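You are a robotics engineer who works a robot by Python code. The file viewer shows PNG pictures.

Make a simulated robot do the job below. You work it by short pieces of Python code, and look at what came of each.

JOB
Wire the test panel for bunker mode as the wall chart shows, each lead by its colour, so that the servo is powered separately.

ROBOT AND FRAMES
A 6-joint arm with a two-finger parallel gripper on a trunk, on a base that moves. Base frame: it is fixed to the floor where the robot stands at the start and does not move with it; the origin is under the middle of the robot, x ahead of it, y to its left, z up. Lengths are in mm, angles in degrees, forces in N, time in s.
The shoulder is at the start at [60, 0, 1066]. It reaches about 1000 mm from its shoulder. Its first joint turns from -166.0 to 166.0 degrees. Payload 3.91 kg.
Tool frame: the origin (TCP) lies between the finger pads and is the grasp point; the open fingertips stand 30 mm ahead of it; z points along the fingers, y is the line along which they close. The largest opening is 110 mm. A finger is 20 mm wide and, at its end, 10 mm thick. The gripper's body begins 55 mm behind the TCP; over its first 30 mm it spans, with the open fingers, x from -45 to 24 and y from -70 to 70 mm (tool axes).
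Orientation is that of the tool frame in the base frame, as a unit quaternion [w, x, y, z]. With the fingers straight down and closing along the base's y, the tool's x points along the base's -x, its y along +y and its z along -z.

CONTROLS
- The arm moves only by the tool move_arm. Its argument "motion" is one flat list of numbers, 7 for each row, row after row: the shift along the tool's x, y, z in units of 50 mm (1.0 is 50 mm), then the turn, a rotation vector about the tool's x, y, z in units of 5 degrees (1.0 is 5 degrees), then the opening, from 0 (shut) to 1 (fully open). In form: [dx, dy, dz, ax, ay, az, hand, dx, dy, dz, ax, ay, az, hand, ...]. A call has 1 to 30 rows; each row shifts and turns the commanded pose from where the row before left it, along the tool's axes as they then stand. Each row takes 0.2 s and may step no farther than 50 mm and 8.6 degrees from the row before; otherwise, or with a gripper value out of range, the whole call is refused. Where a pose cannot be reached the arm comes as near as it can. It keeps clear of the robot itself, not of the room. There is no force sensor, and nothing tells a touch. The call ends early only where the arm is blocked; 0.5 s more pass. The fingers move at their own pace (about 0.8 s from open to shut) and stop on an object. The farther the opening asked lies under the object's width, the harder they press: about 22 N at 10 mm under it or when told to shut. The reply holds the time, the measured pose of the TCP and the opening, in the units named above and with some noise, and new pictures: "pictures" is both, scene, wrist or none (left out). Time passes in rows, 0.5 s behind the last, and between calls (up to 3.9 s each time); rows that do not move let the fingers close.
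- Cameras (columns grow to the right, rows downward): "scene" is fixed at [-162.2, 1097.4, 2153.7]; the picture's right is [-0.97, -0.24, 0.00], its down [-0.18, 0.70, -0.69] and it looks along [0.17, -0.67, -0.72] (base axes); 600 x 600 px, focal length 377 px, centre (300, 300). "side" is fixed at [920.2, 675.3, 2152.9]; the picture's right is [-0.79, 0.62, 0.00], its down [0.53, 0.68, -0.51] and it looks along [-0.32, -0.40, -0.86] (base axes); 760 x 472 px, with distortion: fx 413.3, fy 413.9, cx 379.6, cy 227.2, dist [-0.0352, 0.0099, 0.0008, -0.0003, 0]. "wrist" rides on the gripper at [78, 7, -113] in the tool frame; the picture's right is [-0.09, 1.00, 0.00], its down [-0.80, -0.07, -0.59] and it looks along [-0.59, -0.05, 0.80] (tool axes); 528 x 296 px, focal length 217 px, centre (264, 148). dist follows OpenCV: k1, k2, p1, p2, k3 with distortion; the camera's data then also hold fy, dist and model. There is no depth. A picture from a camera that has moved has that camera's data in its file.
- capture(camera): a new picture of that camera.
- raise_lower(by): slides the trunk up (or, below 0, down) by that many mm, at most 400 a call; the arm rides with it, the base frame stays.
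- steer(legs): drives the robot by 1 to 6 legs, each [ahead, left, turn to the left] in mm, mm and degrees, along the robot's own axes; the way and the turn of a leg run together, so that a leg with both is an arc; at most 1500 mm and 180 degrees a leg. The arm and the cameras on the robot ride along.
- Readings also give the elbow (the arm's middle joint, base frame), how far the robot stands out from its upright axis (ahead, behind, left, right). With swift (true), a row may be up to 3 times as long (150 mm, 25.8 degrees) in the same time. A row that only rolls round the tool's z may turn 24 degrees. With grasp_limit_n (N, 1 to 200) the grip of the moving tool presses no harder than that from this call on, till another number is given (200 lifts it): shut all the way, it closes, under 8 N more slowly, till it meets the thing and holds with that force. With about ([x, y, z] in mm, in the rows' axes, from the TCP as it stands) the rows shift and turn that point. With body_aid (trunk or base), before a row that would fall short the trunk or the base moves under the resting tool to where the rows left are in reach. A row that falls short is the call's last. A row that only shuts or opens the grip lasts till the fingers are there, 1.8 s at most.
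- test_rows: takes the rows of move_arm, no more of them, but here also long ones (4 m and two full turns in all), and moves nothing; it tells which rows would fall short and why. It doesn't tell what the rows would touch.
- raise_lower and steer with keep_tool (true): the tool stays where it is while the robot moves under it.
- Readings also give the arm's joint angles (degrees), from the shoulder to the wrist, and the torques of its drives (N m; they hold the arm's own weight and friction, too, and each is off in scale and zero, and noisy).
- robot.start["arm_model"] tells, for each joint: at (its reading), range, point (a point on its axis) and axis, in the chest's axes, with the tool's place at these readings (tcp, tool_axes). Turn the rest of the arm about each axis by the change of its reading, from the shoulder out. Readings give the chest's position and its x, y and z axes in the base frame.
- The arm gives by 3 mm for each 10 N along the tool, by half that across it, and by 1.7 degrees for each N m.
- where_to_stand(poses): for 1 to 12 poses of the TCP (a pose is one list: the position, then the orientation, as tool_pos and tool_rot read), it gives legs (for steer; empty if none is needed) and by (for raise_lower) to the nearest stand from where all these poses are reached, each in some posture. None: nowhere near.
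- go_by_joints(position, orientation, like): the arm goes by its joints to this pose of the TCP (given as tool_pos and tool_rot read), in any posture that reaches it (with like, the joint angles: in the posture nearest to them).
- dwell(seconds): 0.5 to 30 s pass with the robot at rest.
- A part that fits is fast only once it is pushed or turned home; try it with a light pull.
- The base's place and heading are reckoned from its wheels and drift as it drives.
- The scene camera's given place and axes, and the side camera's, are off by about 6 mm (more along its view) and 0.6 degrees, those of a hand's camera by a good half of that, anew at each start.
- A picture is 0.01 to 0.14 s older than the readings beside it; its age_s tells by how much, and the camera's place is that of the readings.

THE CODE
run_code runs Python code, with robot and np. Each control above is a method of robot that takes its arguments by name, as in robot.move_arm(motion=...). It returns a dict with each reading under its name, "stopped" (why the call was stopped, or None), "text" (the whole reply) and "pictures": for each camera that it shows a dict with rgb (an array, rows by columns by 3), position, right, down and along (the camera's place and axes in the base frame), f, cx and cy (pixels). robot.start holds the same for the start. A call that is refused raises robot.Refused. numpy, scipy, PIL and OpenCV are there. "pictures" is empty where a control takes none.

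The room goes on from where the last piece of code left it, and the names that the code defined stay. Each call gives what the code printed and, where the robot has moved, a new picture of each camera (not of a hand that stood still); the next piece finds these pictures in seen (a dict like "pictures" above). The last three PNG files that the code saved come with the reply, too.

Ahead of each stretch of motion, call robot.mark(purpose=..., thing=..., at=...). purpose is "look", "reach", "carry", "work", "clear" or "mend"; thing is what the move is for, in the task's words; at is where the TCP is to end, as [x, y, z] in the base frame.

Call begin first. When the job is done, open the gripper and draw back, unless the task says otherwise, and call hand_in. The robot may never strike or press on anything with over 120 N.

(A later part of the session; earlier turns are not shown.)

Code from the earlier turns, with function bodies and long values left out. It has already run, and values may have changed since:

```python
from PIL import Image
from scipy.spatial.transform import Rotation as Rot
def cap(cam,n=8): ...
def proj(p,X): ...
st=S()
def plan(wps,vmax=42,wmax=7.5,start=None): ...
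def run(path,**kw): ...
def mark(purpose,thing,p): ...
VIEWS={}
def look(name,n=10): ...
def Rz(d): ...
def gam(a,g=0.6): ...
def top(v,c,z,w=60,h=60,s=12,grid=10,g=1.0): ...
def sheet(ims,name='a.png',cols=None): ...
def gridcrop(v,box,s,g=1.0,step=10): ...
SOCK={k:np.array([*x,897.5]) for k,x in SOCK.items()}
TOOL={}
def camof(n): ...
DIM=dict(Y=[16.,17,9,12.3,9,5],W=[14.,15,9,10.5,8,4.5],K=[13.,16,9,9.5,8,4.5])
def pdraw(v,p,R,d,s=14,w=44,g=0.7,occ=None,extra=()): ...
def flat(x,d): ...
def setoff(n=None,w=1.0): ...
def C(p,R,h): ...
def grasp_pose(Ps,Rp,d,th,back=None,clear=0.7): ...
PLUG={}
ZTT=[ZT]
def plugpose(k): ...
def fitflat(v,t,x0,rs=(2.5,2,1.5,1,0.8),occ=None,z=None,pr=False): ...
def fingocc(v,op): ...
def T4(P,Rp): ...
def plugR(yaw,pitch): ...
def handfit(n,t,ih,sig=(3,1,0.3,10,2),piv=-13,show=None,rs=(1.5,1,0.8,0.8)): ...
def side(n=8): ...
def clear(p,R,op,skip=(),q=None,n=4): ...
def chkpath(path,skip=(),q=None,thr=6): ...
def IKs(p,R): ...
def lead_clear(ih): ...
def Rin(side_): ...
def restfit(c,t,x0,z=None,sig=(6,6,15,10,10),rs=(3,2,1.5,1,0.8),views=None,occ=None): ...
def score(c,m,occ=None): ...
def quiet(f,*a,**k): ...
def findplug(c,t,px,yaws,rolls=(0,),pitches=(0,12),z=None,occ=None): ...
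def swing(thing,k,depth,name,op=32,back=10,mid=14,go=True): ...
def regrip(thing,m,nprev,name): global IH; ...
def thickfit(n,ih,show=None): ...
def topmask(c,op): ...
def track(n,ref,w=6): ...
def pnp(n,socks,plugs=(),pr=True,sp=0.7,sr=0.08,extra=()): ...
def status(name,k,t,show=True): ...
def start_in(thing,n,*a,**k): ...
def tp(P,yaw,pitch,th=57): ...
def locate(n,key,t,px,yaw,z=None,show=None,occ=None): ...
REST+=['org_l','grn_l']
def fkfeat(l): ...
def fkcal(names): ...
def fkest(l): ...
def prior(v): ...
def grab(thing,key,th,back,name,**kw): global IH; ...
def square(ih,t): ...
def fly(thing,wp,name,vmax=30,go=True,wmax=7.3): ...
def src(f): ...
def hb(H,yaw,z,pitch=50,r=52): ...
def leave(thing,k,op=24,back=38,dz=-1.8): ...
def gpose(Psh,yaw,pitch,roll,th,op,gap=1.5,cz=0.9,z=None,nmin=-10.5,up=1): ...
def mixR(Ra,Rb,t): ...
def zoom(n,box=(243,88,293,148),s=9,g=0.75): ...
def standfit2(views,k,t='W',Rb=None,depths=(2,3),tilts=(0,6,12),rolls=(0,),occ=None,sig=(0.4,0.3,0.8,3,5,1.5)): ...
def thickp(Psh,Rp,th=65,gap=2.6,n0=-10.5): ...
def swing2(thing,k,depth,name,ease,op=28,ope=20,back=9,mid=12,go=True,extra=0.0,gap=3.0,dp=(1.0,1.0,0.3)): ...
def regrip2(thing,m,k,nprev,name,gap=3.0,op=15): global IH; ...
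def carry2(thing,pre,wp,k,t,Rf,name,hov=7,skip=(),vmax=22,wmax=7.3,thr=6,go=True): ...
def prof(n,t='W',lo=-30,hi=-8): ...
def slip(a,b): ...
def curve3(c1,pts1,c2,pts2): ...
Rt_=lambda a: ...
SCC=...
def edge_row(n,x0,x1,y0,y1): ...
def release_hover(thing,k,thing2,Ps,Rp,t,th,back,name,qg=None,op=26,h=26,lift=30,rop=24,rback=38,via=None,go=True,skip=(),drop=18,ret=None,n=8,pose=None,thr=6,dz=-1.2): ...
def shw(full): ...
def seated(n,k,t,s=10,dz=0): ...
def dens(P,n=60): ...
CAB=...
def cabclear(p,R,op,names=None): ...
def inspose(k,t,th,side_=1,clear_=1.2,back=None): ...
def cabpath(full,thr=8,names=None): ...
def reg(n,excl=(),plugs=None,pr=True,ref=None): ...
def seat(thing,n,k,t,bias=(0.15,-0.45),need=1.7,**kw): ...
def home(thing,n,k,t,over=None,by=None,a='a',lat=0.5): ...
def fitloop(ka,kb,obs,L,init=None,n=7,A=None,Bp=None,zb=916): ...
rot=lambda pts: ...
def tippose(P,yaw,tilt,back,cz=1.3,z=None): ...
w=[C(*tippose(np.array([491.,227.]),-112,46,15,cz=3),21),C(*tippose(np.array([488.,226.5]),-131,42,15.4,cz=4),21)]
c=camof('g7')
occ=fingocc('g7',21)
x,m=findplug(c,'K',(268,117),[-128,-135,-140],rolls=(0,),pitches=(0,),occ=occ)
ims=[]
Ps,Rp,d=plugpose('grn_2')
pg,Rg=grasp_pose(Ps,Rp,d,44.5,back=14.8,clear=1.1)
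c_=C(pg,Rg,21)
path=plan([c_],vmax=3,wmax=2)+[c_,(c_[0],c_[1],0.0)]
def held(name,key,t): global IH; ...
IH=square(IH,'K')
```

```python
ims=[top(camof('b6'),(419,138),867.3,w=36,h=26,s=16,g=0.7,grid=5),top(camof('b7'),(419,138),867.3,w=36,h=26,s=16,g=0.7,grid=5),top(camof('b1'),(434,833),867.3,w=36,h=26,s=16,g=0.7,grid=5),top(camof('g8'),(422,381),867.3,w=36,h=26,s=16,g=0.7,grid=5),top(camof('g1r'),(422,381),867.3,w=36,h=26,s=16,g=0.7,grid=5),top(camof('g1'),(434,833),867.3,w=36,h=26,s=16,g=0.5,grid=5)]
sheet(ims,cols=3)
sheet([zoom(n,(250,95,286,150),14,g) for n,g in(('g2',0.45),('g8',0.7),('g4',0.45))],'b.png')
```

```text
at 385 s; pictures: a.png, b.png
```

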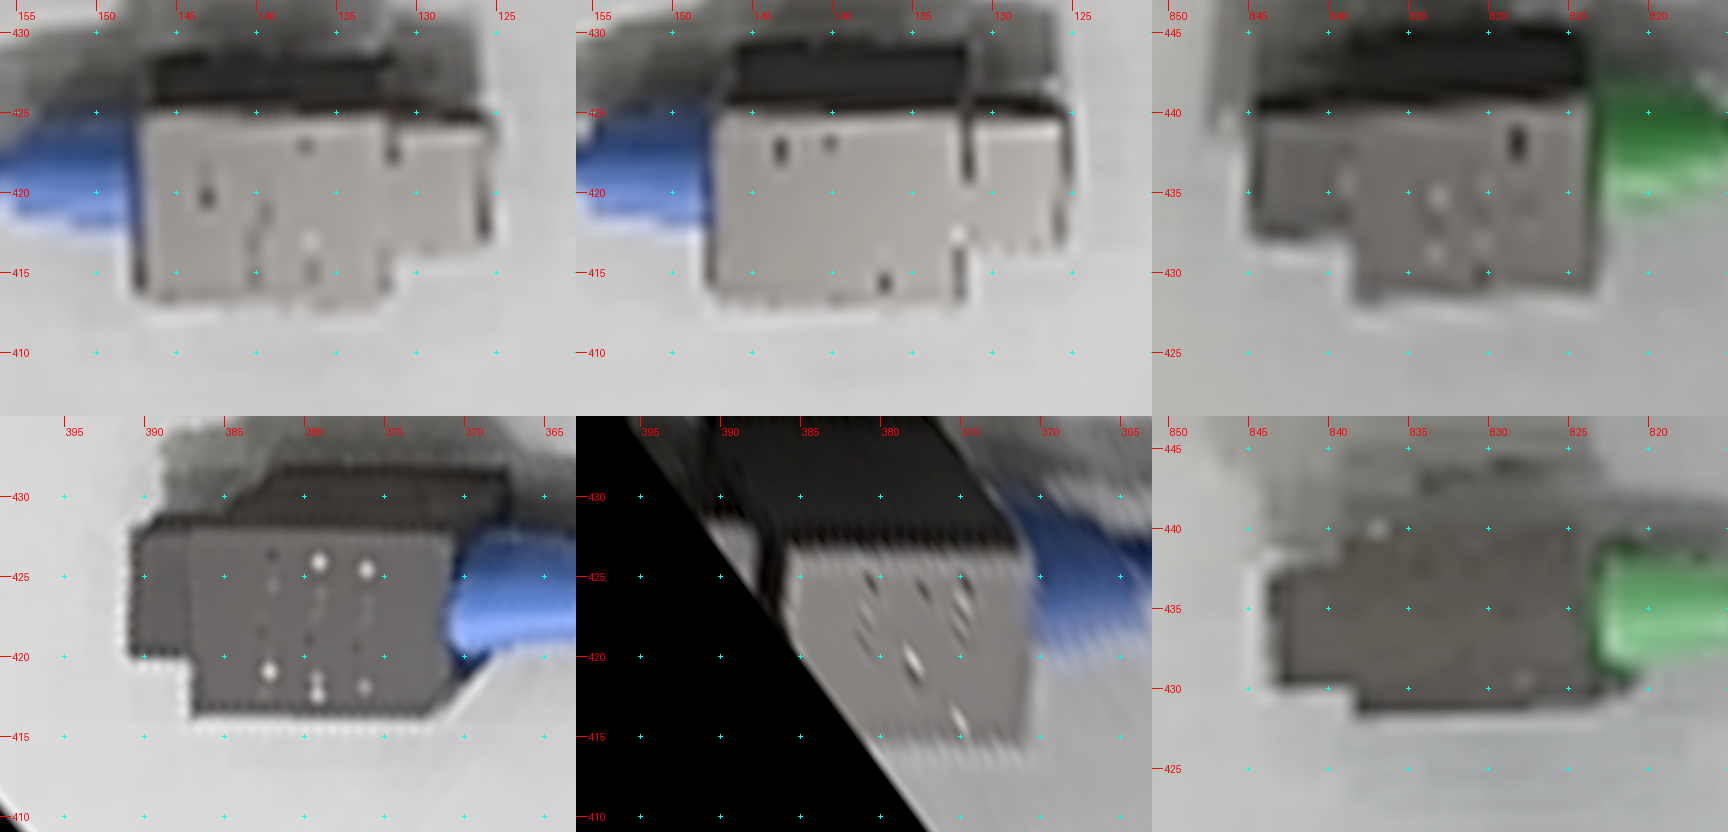

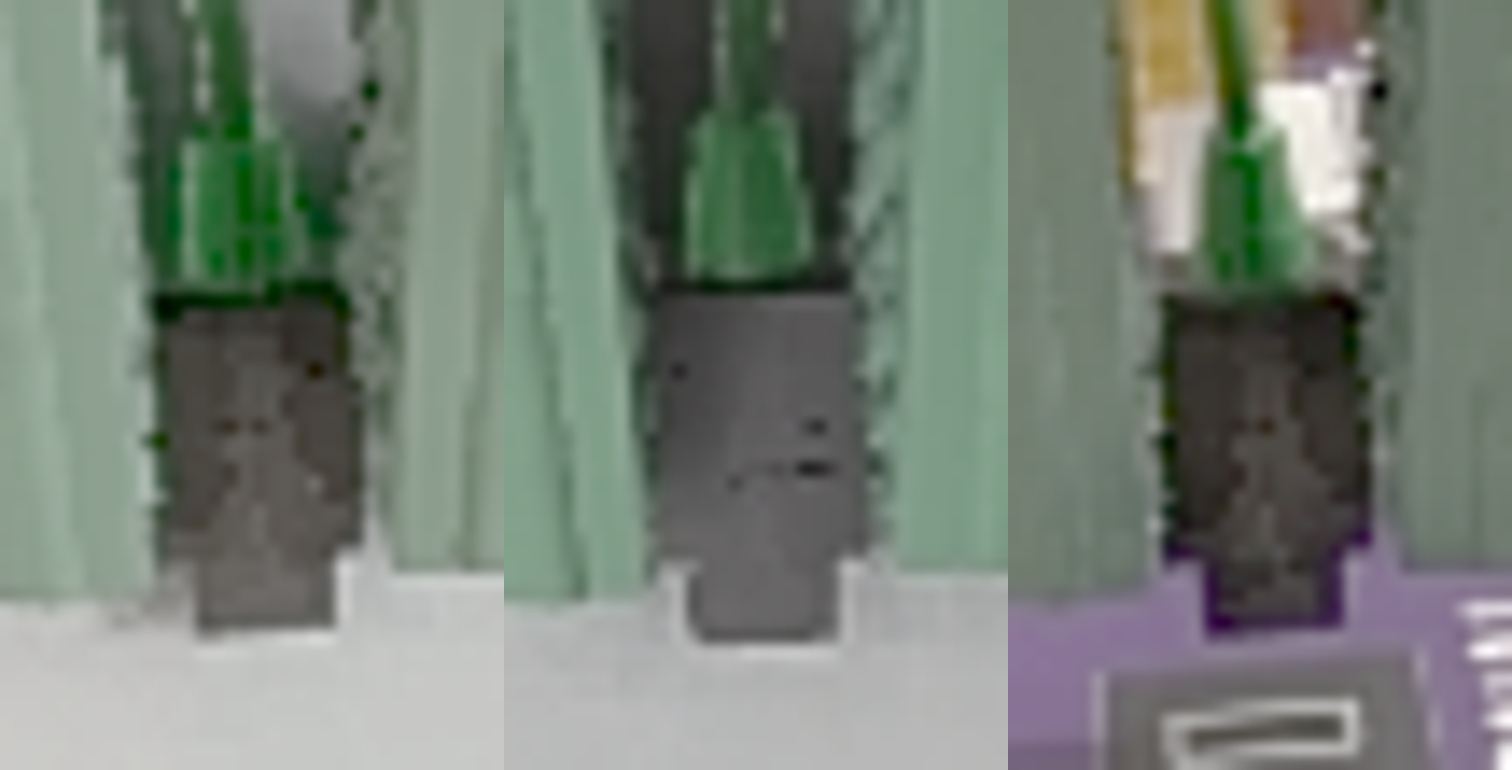

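```python
DIM['K']=[11.6,15.7,7.6,8.5,6.0,3.4]
p,R=TOOL['g8'];c=camof('g8');occ=fingocc('g8',11.6)
x,m=restfit(c,'K',[489.1,225.6,-126.4,4.8,0],sig=(4,4,0.7,0.7,0.5),rs=(1.5,1,0.8),occ=occ);print(x)
IH=square([R.T@(m[0]-p),R.T@m[1]],'K');print(IH[0],Rot.from_matrix(IH[1]).as_euler('yxz',degrees=True),lead_clear(IH))
sheet([pdraw(c,p+R@IH[0],R@IH[1],DIM['K'],occ=occ,s=14)])
sd=side(10)
obs=[(sd,[(262.5,300),(263,310),(266,320),(268,292),(273,288),(280,288),(287,292),(291,298)],1.0),(camof('b3'),[(93,121),(82,125),(75,140),(79,153),(90,158),(115,159),(140,154),(152,145)],0.7)]
CAB['purple']=fitloop('lcd','disp',obs,225,init=[10,-20,70],zb=914);print(CAB['purple'][::10].round())
obs=[(sd,[(289,287),(285,279),(281,271),(279.7,266),(278,274),(274,281),(269,287)],1.0),(camof('b3'),[(75,124),(55,138),(35,151),(26,154),(45,155),(75,159),(95,157)],0.7),(camof('g4c'),[(508,80),(505,120),(494,170),(492,205),(510,218)],0.3)]
CAB['yellow']=fitloop('ir','sens',obs,215,init=[0,-30,80],zb=914);print(CAB['yellow'][::10].round())
pi_,Ri=T4(SOCK['cservo'],Rin(1));print(clear(pi_,Ri,12),cabclear(pi_,Ri,12,['purple','yellow']))
```

```text
fit [ 489.06  225.86 -127.67    9.09    0.37] +- [0.08 0.08 0.45 0.7  0.64] n [72] rms 1.09
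[ 489.06  225.86 -127.67    9.09    0.37]
[ 1.65  0.28 37.9 ] [-126.37    0.    180.  ] 1.414457668381091
cost 16.9
[[697. 501. 914.]
 [698. 496. 930.]
 [706. 486. 942.]
 [722. 478. 948.]
 [740. 474. 947.]
 [758. 477. 941.]
 [772. 489. 934.]
 [779. 506. 929.]
 [782. 525. 928.]
 [781. 545. 929.]
 [774. 563. 930.]
 [766. 580. 925.]]
cost 13.7
[[697. 464. 914.]
 [700. 456. 927.]
 [708. 441. 937.]
 [715. 425. 947.]
 [717. 413. 960.]
 [716. 413. 973.]
 [716. 427. 982.]
 [720. 443. 980.]
 [730. 455. 972.]
 [744. 463. 960.]
 [756. 468. 947.]
 [762. 474. 930.]]
[(2.2, 'fing', 'ctl'), (16.9, 'fing', 'Pir'), (19.8, 'fing', 'Bir'), (20.2, 'fing', 'Psound')] [(np.float64(17.0), 'body', 'purple', [712.0, 482.0, 946.0]), (np.float64(22.1), 'body', 'yellow', [726.0, 452.0, 974.0])]
at 385 s; pictures: a.png
```

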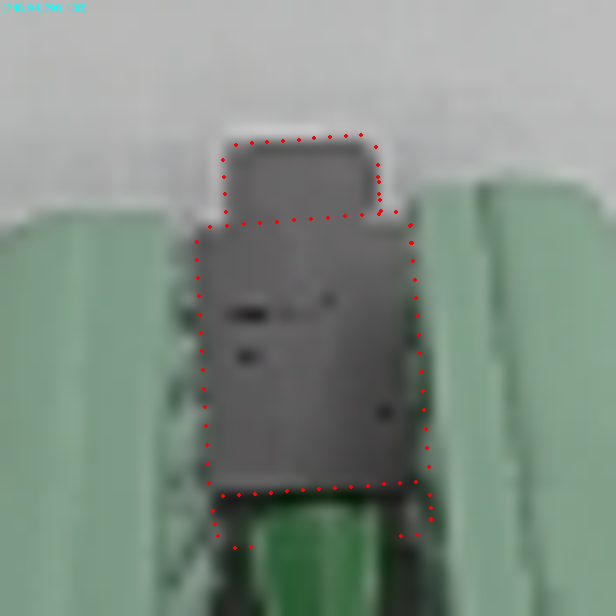

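```python
ims=[]
for n,x0,w in(('g2',[433.6,839.4,93,0,0],11.6),('g1',[433.8,838.9,93,0,0],25),('g8',[489.1,225.7,-126.6,6,0],11.6),('g7',[489.1,225.3,-127.5,6,0],21),('g6',[489.3,225.5,-125.5,6,0],13.6),('g5',[499.5,222.8,-133.7,6,0],25)):
    c=camof(n);oc=fingocc(n,w);r=[]
    for p_ in(0,6,12):
        x0[3]=p_;x,m=quiet(restfit,c,'K',x0,sig=(4,4,2,15,0.7),rs=(1.5,1,0.8),occ=oc);r.append((round(x[3],1),round(score(c,m,oc),2)))
    print(n,r)
pr=lambda n:prof(n,lo=-40,hi=2)
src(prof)
```

```text
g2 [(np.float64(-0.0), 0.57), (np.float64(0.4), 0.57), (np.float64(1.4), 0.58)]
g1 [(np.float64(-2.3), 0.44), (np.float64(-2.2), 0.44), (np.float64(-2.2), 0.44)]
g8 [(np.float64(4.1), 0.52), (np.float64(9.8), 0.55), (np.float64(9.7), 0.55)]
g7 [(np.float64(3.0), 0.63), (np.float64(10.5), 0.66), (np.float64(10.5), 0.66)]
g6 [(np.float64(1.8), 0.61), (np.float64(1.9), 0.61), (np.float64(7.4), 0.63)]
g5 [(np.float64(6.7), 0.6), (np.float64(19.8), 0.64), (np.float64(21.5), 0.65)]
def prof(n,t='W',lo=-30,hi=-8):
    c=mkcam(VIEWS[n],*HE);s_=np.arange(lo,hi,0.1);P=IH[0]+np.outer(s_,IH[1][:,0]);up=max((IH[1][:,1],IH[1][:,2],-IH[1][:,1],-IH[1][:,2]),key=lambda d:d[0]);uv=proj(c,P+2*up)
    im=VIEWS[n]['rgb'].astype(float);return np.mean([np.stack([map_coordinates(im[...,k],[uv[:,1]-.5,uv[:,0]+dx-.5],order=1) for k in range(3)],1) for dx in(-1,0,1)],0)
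at 385 s; pictures: none, as the robot has not moved
```

```python
c=camof('g8');p,R=TOOL['g8'];x,m=restfit(c,'K',[489.06,225.8,-127,8,0],sig=(4,4,0.5,0.15,0.5),rs=(1.5,1,0.8),occ=occ)
IH=square([R.T@(m[0]-p),R.T@m[1]],'K');IH[0][1]=0.0;print(IH[0],lead_clear(IH))
wp=[([486,229,884],plugR(234,24)),([482,272,935],plugR(229,49)),([488,350,965],plugR(195,55)),([523,425,975],plugR(145,62)),([585,460,965],plugR(105,78)),([635,446,940],plugR(91,88))]
st.dp=np.array([1.4,1.8,0]);st.dr=np.radians([0,-0.42,0.2])
path=carry2('green lead',[],wp,'cservo','K',Rin(1),'g9',hov=7,vmax=26,go=False);cabpath(path,names=['brown','yellow','purple'])
```

```text
fit [ 489.    225.81 -127.58    8.09    0.27] +- [0.07 0.07 0.43 0.18 0.57] n [71] rms 0.88
[ 1.7   0.   37.95] 1.2839950127404658
rows 29 qmin [-23.  20.  88. -41.  42. -59.] qmax [ 14.  51. 111.   1.  64. 135.] end [-20.  51.  88. -40.  63. 135.] maxstep 14.0 OK
  cable 0 [(np.float64(-13.6), 'body', 'brown', [571.0, 261.0, 967.0])]
  cable 1 [(np.float64(-9.9), 'body', 'brown', [567.0, 253.0, 971.0])]
  cable 2 [(np.float64(-3.8), 'body', 'brown', [562.0, 243.0, 975.0])]
at 385 s; pictures: none, as the robot has not moved
```

```python
path=carry2('green lead',[],wp,'cservo','K',Rin(1),'g9',hov=7,vmax=26,go=True)
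```

```text
rows 29 qmin [-23.  20.  88. -41.  42. -59.] qmax [ 14.  51. 111.   1.  64. 135.] end [-20.  51.  88. -40.  63. 135.] maxstep 14.0 OK
every row is in reach
t 391.3 p [650.72 451.81 937.1 ] err [-0.68  2.98  1.58] rot err [ 0.08 -0.42  0.21] op 11.4 q [-20.3  50.7  88.1 -39.8  62.3 135.7] tq [  0.61 -24.17  -5.25  -1.06   0.39   0.24] chest [  74.72  446.79 1066.  ]  
pnp g9 [ 0.57  0.63 -0.28 -0.01  0.05  0.01] ['radio', 'cservo', 'ch2', 'ch3'] ['org_r', 'blu_l'] tracked 0 med res 0.15
tip [-0.84  1.23  6.86]
g9 cam [ 0.5  -1.61  0.35  0.05 -0.04  0.07] read [-1.24  0.07  1.65 -0.11 -0.06 -0.09] 
    fk [-0.83 -1.47  2.22  0.06 -0.14  0.01] cmd [-0.56 -2.91  0.07 -0.19  0.36 -0.29]
at 391 s; pictures: scene, wrist, side, a.png
```

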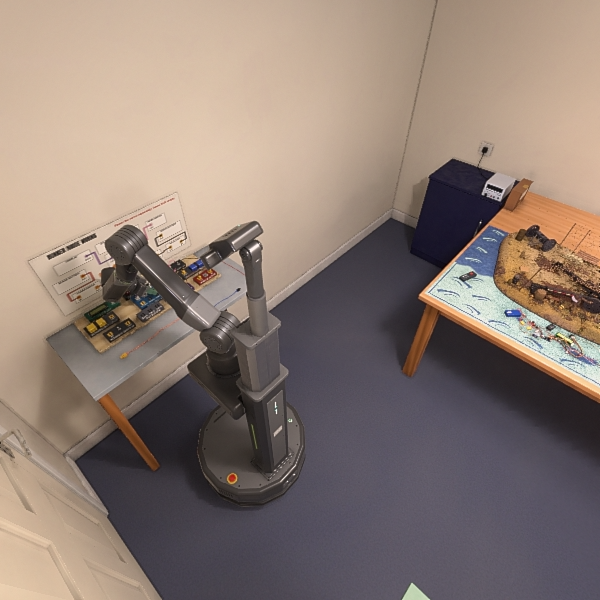

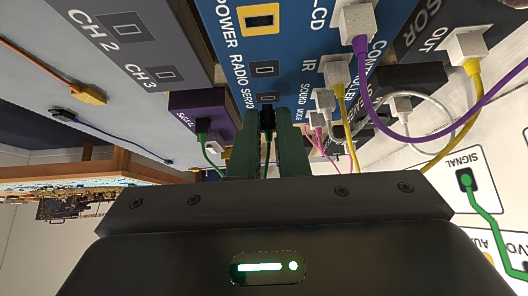

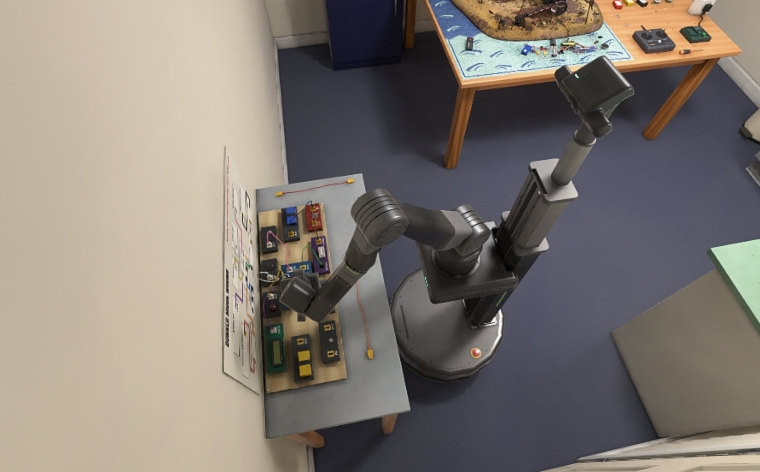

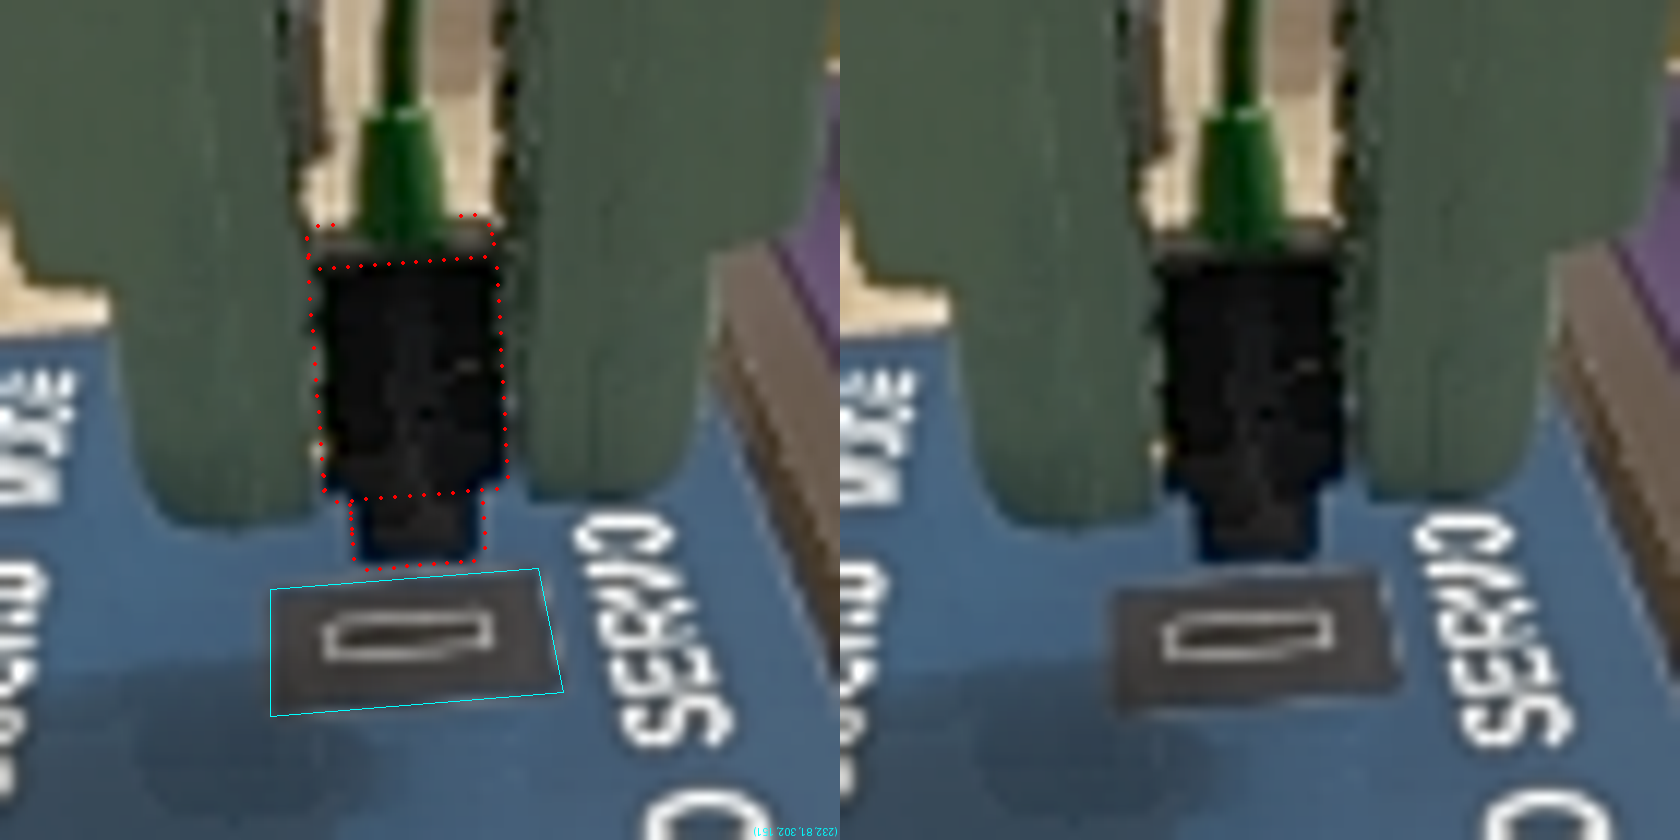

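```python
print(seat('green lead','g9','cservo','K',bias=(-0.2,-0.1),need=1.2,lat=0.3,over=6.0))
```

```text
t 392.8 p [652.11 449.83 926.2 ] err [0.07 2.32 1.34] rot err [-0.08 -0.41  0.37] op 11.4 q [-20.2  51.9  88.  -40.5  61.7 136.5] tq [  0.95 -22.06  -4.5   -0.59  -0.3    0.28] chest [  74.27  446.78 1066.1 ]  
pnp g9a [ 0.35  0.22  0.53  0.05 -0.02 -0.01] ['radio', 'ch2', 'ch3'] ['org_r', 'blu_l'] tracked 35 med res 0.13
tip [ 0.17 -0.66 -1.96] lag [0.9  2.5  1.67]
plug in hand (0.1, np.float64(0.87), np.float64(0.86))
t 393.7 p [652.22 448.76 922.6 ] err [0.19 1.55 6.03] rot err [-0.38 -0.61  0.5 ] op 11.4 q [-20.2  52.4  88.2 -41.   61.2 137.2] tq [  1.05 -17.48  -3.09   0.45  -0.79   0.23] chest [  73.23  447.03 1067.4 ]  
pnp g9b [ 0.31  0.79  0.33  0.01  0.07 -0.05] ['radio', 'ch2', 'ch3'] ['org_r', 'blu_l'] tracked 31 med res 0.13
tip [ 0.17 -0.52 -6.29] lag [0.83 3.11 5.54]
plug in hand (0.0, np.float64(0.87), np.float64(0.87))
t 394.3 p [652.28 448.44 922.8 ] err [ 0.24  0.94 -0.79] rot err [ 0.1  -0.39  0.3 ] op 11.4 q [-20.1  52.1  88.2 -40.5  61.1 136.7] tq [  2.23 -25.2   -4.57  -1.1    0.8    0.24] chest [  73.95  446.96 1065.  ]  
pnp g9c [ 0.56  0.77 -0.32 -0.08  0.07  0.02] ['radio', 'ch2', 'ch3'] ['org_r', 'blu_l'] tracked 32 med res 0.11
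tip [ 0.16 -0.51 -6.41] lag [ 0.91  2.57 -1.45]
panel (array([ 0.  , -0.38]), 0.97) plug (array([0., 0.]), 0.99)
HOME
True
at 394 s; pictures: scene, wrist, side, a.png
```

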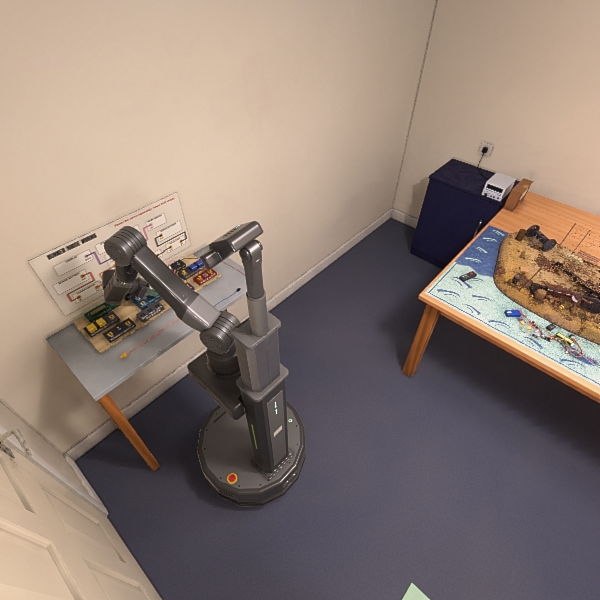

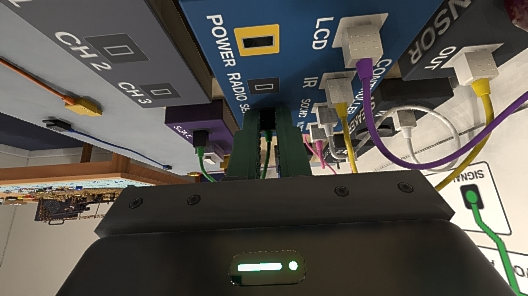

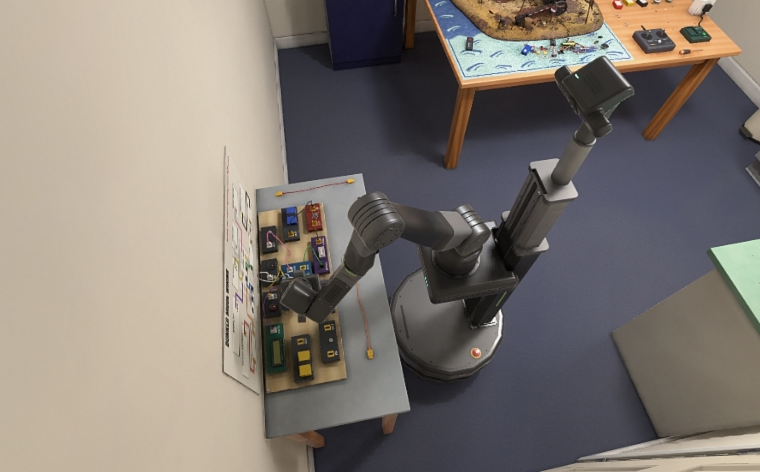

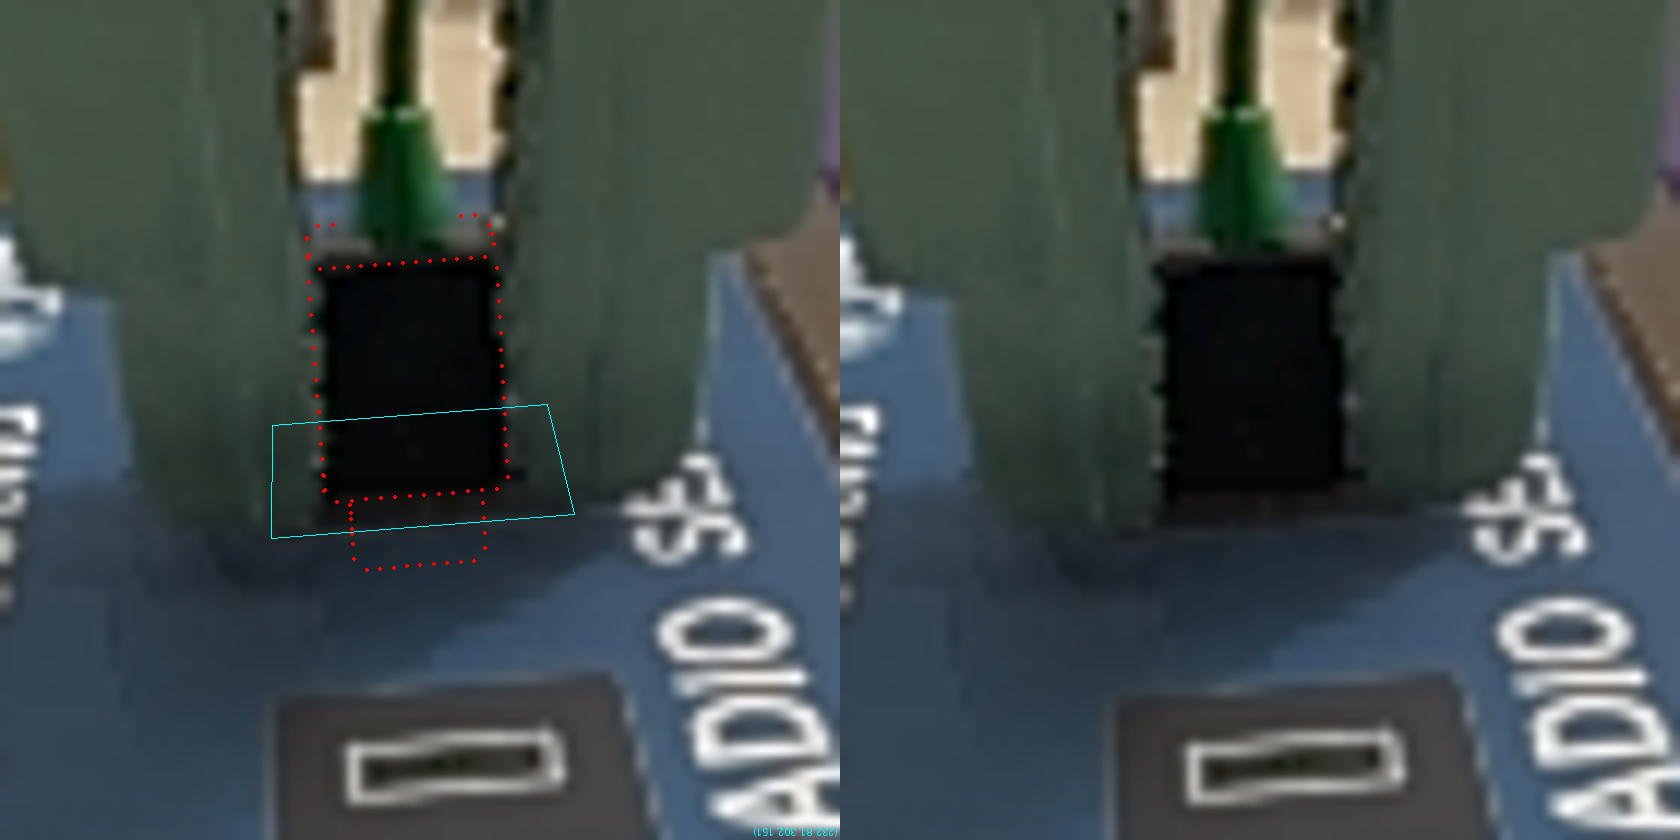

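```python
CAB['green']=dens([(589,399.5,916),(588,392,940),(595,370,965),(620,360,985),(645,385,980),(652,420,945),(652.5,429,916)])
st.dp=np.array([0.8,0.3,-0.3]);st.dr=np.radians([-0.1,-0.45,0.15])
Ps,Rp,d=plugpose('blu_l')
kw=dict(op=25,rop=22,rback=44,via=(-35,45,35),dz=-1.3)
full=release_hover('green lead','cservo','blue lead',Ps,Rp,'K',55,12.3,'u1',go=False,**kw);cabpath(full,thr=12)
worst=min(cabclear(p+st.dp,R,22)[0][0] for p,R,h in full[3:]);print(worst)
if worst>8:
    full=release_hover('green lead','cservo','blue lead',Ps,Rp,'K',55,12.3,'u1',go=True,**kw)
    Image.fromarray(gam(VIEWS['u1r']['rgb'],0.8)).resize((1584,888),Image.BICUBIC).rotate(180).save('a.png')
    sd=side(10);sc=dict(SCC,rgb=cap('scene',10)['rgb']);print(proj(camof('u1'),Ps+[0,0,3]))
    sheet([gridcrop(sd,(270,195,365,300),8,0.8),gridcrop(sc,(110,235,215,340),8,0.8)],'b.png')
```

```text
postures [array([ 34.,  48., 102.,  44.,  75.,  25.]), array([  49.,   50.,  114., -146.,  -68., -169.])] grasp clearance [(0.8, 'fing', 'table'), (20.9, 'motor', 'table'), (43.8, 'body', 'table'), (52.0, 'wrist', 'table')]
rows 20 qmin [-23.  39.  84. -40.  62.  25.] qmax [ 34.  52. 102.  44.  82. 136.] end [ 34.  48. 102.  44.  75.  25.] maxstep 9.0 OK
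  near (0, [(1.5, 'fing', 'ctl')])
  near (1, [(1.4, 'fing', 'ctl')])
  cable 0 [(np.float64(6.1), 'fL', 'green', [653.0, 429.0, 916.0])]
  cable 1 [(np.float64(11.0), 'fL', 'green', [653.0, 429.0, 916.0])]
22.3
postures [array([ 34.,  48., 102.,  44.,  75.,  25.]), array([  49.,   50.,  114., -146.,  -68., -169.])] grasp clearance [(0.8, 'fing', 'table'), (20.9, 'motor', 'table'), (43.8, 'body', 'table'), (52.0, 'wrist', 'table')]
rows 20 qmin [-23.  39.  84. -40.  62.  25.] qmax [ 34.  52. 102.  44.  82. 136.] end [ 34.  48. 102.  44.  75.  25.] maxstep 9.0 OK
  near (0, [(1.5, 'fing', 'ctl')])
  near (1, [(1.4, 'fing', 'ctl')])
every row is in reach 20
t 396.0 p [652.34 476.54 959.  ] err [-0.42  2.33  1.74] rot err [ 0.3  -0.47  0.43] op 22.0 q [-23.   49.1  86.  -37.5  66.3 134.7] tq [  1.52 -24.04  -6.25  -1.03   0.46   0.2 ] chest [  73.73  446.95 1065.3 ]  
t 400.1 p [421.56 355.7  911.6 ] err [ 0.14  0.34 -0.47] rot err [ 0.2  -0.33  0.28] op 25.1 q [ 33.6  48.4 101.8  44.   74.9  24.9] tq [  1.02 -20.36  -2.24  -0.05   0.72   0.22] chest [  73.17  446.09 1066.2 ]  
pnp u1 [ 0.37 -0.38 -0.19 -0.    0.   -0.03] ['ch3'] ['org_r', 'blu_l'] tracked 0 med res 0.16
[[268.59 126.55]]
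at 400 s; pictures: scene, wrist, side, a.png, b.png
```

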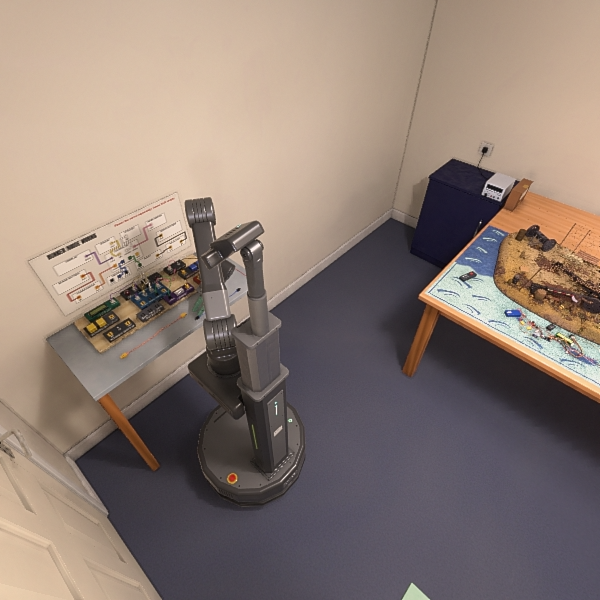

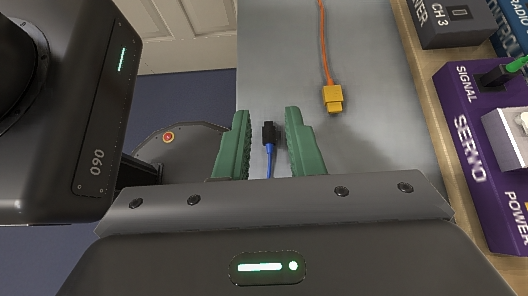

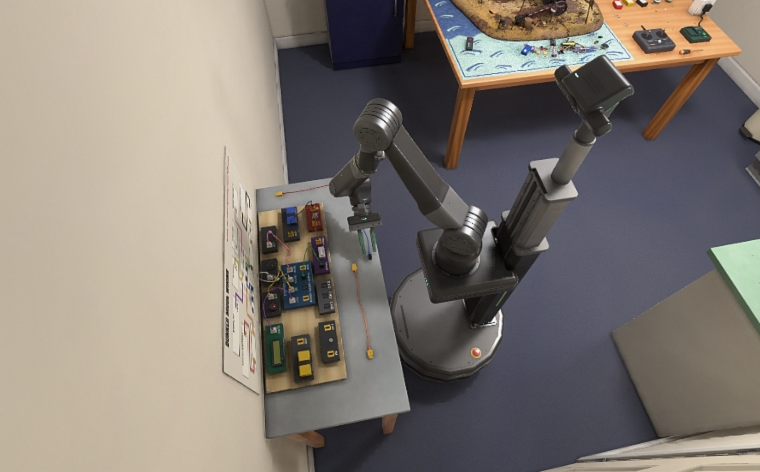

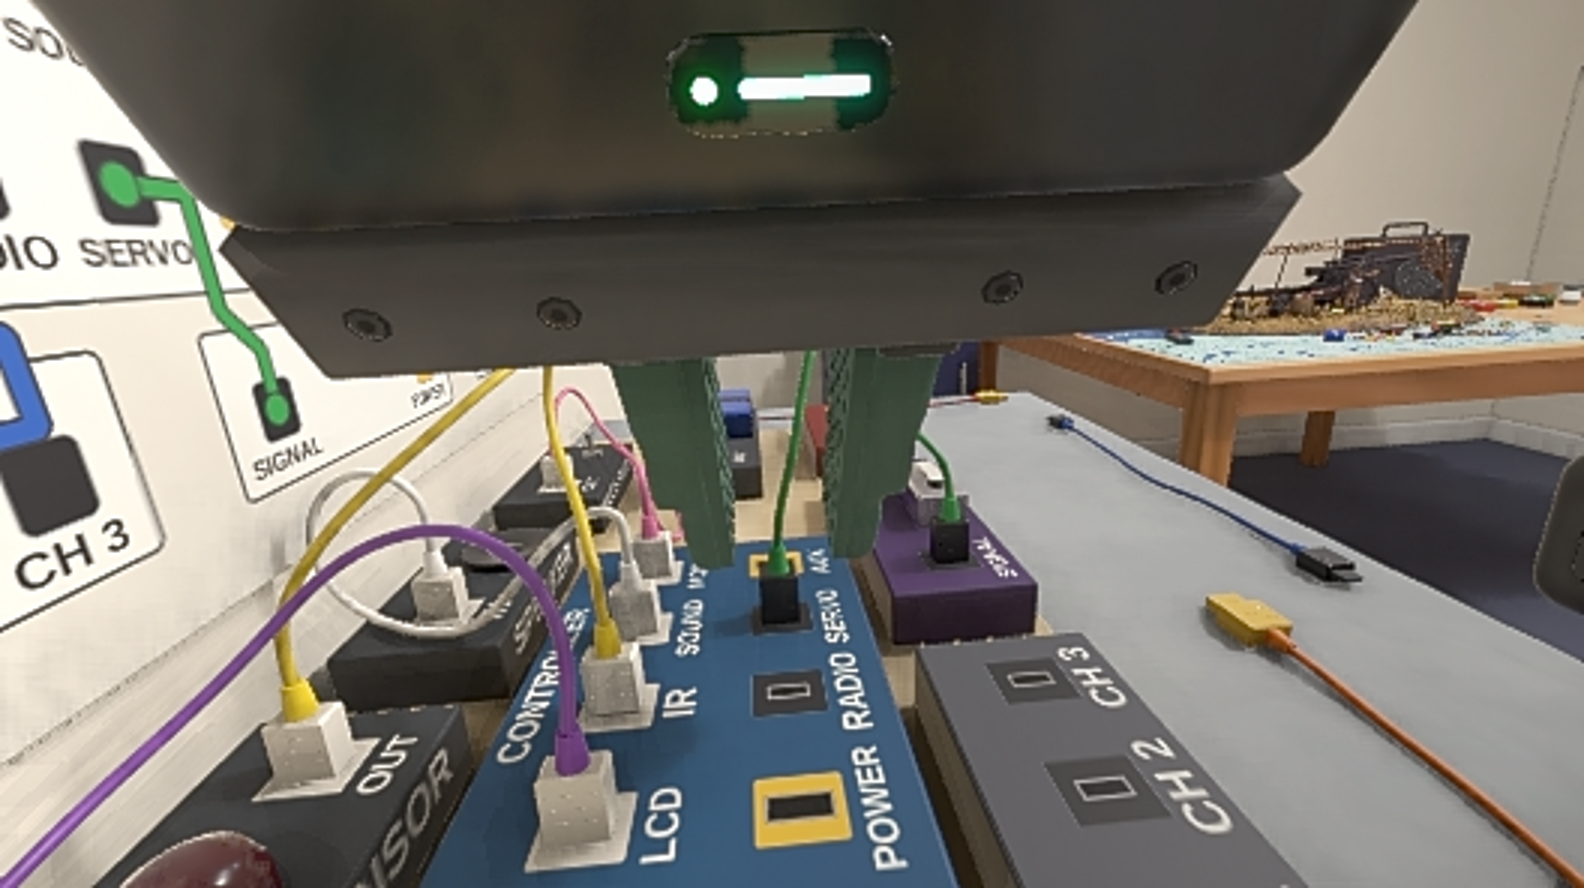

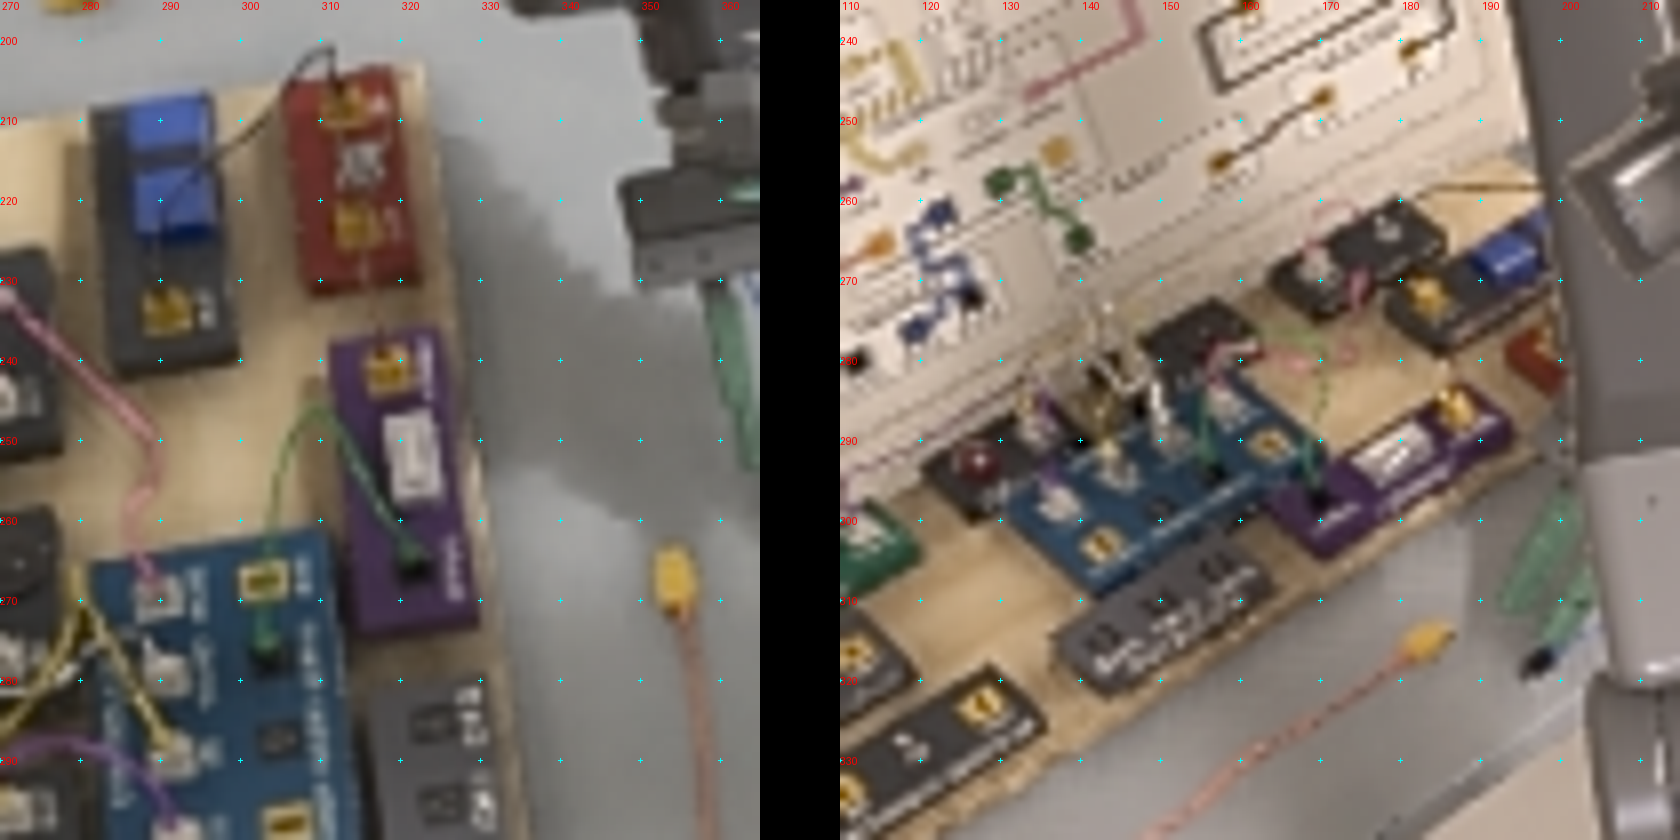

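```python
obs=[(sd,[(319,260),(315,253),(312,248),(309.5,245.5),(306.5,248),(304,256),(303,266)],1.0),(sc,[(169,292),(170,286),(170.5,281),(168,277.5),(163,276.5),(158,279),(155.5,285),(155.7,290)],1.0)]
CAB['green']=fitloop('sig','cservo',obs,206,init=[0,-40,70]);print(CAB['green'][::10].round())
ims=[];x=locate('u1','blu_l','K',(269,132),90.4,show=ims);sheet(ims,'b.png')
setoff('u1');st.dp[2]+=0.3;REST.remove('blu_r');grab('blue lead','blu_l',55,12.4,'u2',clear_=1.2);IH=square(IH,'K');print(lead_clear(IH),IH[0])
```

```text
cost 6.6
[[589. 400. 916.]
 [592. 394. 931.]
 [598. 382. 943.]
 [603. 370. 955.]
 [609. 364. 970.]
 [617. 367. 983.]
 [625. 379. 991.]
 [633. 394. 988.]
 [638. 407. 978.]
 [643. 417. 964.]
 [647. 423. 948.]
 [651. 427. 931.]]
blu_l 0.5 [421.95 386.65  89.16]
offset [ 1.41  0.51 -0.76] [ 0.15 -0.34  0.24]
grasp clearance [(1.3, 'fing', 'table'), (21.4, 'motor', 'table'), (44.3, 'body', 'table'), (52.5, 'wrist', 'table')]
rows 5 qmin [ 34.  50. 102.  44.  72.  23.] qmax [ 34.  52. 102.  45.  74.  24.] end [ 34.  52. 102.  45.  72.  23.] maxstep 1.0 OK
t 402.0 p [420.05 355.13 886.  ] err [-0.03  0.22 -0.73] rot err [ 0.13 -0.54  0.27] op 10.9 q [ 34.2  52.  101.9  45.4  71.8  22.3] tq [  0.96 -20.99  -1.89  -0.09   0.76   0.27] chest [  73.21  446.   1066.2 ]  
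true-target [-0.61  0.57 -0.12]
pnp u2 [ 0.43 -0.08  0.18  0.   -0.01 -0.01] [] ['org_r'] tracked 0 med res 0.15
corner [421.63 374.76   1.28] [-0.18  0.49  0.06]
0.62 [421.6  386.63  88.07] [-1.14 -0.19 38.28] [-124.96    0.85 -179.28] finger over shoulder 0.40261191143636893
fit [-0.08  0.   -0.06 -1.31 -0.03] +- [0.18 0.07 0.31 0.93 0.41] n [74] rms 0.62
0.4058801208694525 [-1.14 -0.14 38.28]
at 402 s; pictures: scene, wrist, side, b.png, a.png
```

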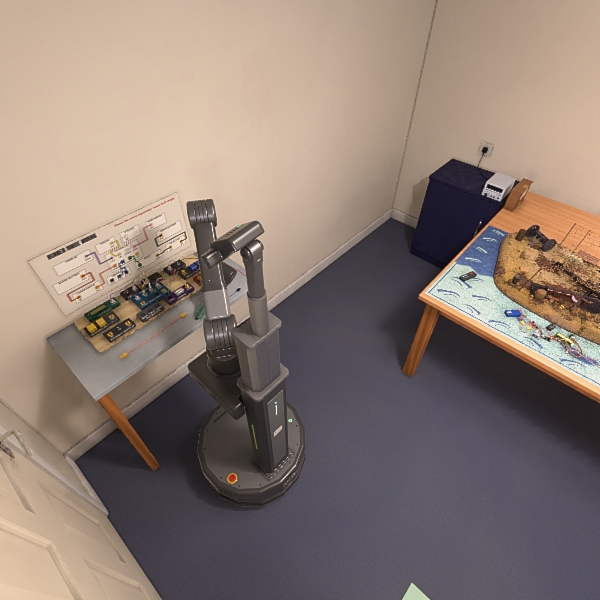

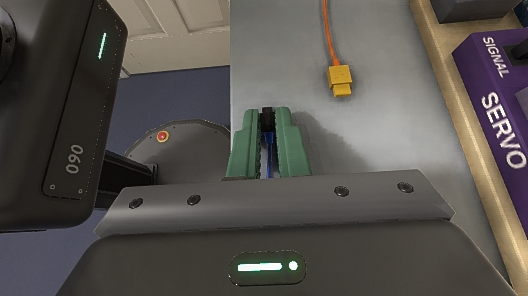

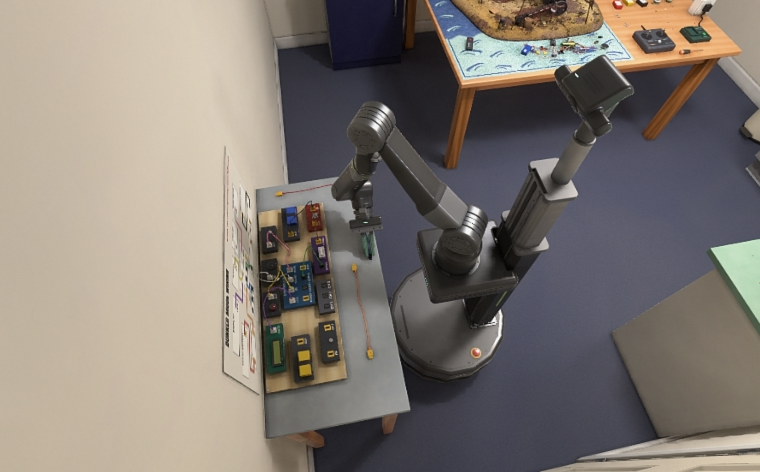

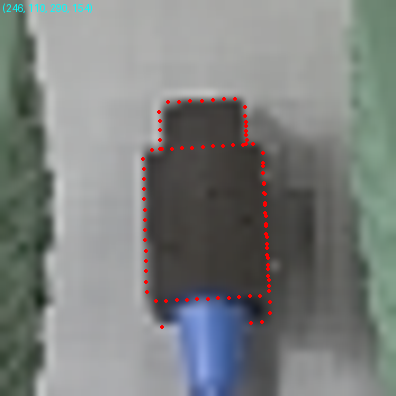

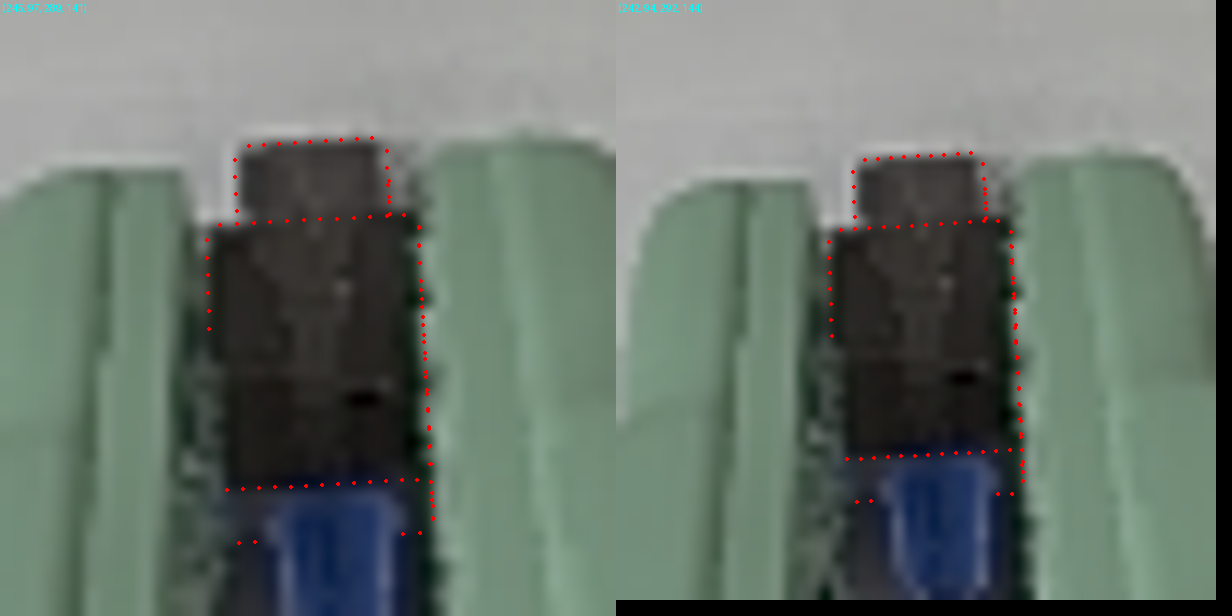

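```python
for rad in(-130,-138,-145,-152):
    P_=SOCK['ch2'][:2]+198*Rz(rad)[:2,0];yaw=rad-17-0.45*(-117-rad)
    for th in(52,48,45):
        pg,Rg=grasp_pose(np.r_[P_,ZTT[0]+3.85],Rz(yaw),DIM['K'],th,clear=1.2);qs=IKs(pg,Rg);print(P_.round(),round(yaw),th,[x for x in clear(pg,Rg,22,n=4) if x[2]!='table'],cabclear(pg,Rg,22,['green','brown'])[0][:3],qs[0].round() if qs else None)
```

```text
[463. 354.] -153 52 [(-2.4, 'motor', 'Bsig'), (-1.6, 'motor', 'Psig'), (-0.7, 'motor', 'srv')] (np.float64(-13.1), 'wrist', 'green') [ -8.  58.  91. -16.  82. -11.]
[463. 354.] -153 48 [(0.7, 'motor', 'Bsig'), (3.8, 'motor', 'srv'), (3.8, 'motor', 'Psig')] (np.float64(-8.7), 'wrist', 'green') [ -7.  56.  93. -16.  78. -11.]
[463. 354.] -153 45 [(5.0, 'motor', 'Bsig'), (7.3, 'motor', 'srv'), (9.0, 'motor', 'Psig')] (np.float64(-5.7), 'wrist', 'green') [ -7.  54.  94. -15.  75. -11.]
[443. 373.] -164 52 [(5.0, 'motor', 'Bsig'), (6.3, 'wrist', 'Bsig'), (6.4, 'motor', 'Psig')] (np.float64(-17.3), 'wrist', 'green') [-6. 57. 91. -8. 84. -6.]
[443. 373.] -164 48 [(9.4, 'motor', 'Bsig'), (13.7, 'motor', 'Psig'), (14.2, 'motor', 'srv')] (np.float64(-10.6), 'wrist', 'green') [-6. 55. 93. -8. 80. -6.]
[443. 373.] -164 45 [(15.5, 'motor', 'Bsig'), (18.9, 'motor', 'srv'), (19.5, 'motor', 'Psig')] (np.float64(-4.9), 'wrist', 'green') [-6. 54. 94. -8. 77. -6.]
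[428. 392.] -175 52 [(12.6, 'wrist', 'Bsig'), (15.3, 'motor', 'Psig'), (16.9, 'motor', 'srvb')] (np.float64(-18.9), 'wrist', 'green') [-4. 57. 91. -1. 84. -1.]
[428. 392.] -175 48 [(21.9, 'motor', 'Bsig'), (22.2, 'motor', 'srvb'), (22.6, 'motor', 'Psig')] (np.float64(-8.1), 'wrist', 'green') [-4. 55. 93. -1. 80. -1.]
[428. 392.] -175 45 [(26.5, 'motor', 'Bsig'), (27.0, 'motor', 'srvb'), (29.0, 'motor', 'Psig')] (np.float64(1.4), 'wrist', 'green') [-4. 53. 95. -1. 77. -1.]
[415. 412.] -185 52 [(21.3, 'wrist', 'Bsig'), (23.6, 'motor', 'srvb'), (24.7, 'motor', 'srv')] (np.float64(-12.5), 'wrist', 'green') [-3. 56. 92.  5. 84.  4.]
[415. 412.] -185 48 [(30.2, 'wrist', 'Bsig'), (30.4, 'motor', 'srvb')] (np.float64(3.0), 'wrist', 'green') [-3. 54. 94.  5. 80.  4.]
[415. 412.] -185 45 [(36.4, 'motor', 'srvb'), (37.5, 'wrist', 'Bsig')] (np.float64(14.4), 'wrist', 'green') [-3. 52. 96.  5. 77.  4.]
at 402 s; pictures: none, as the robot has not moved
```

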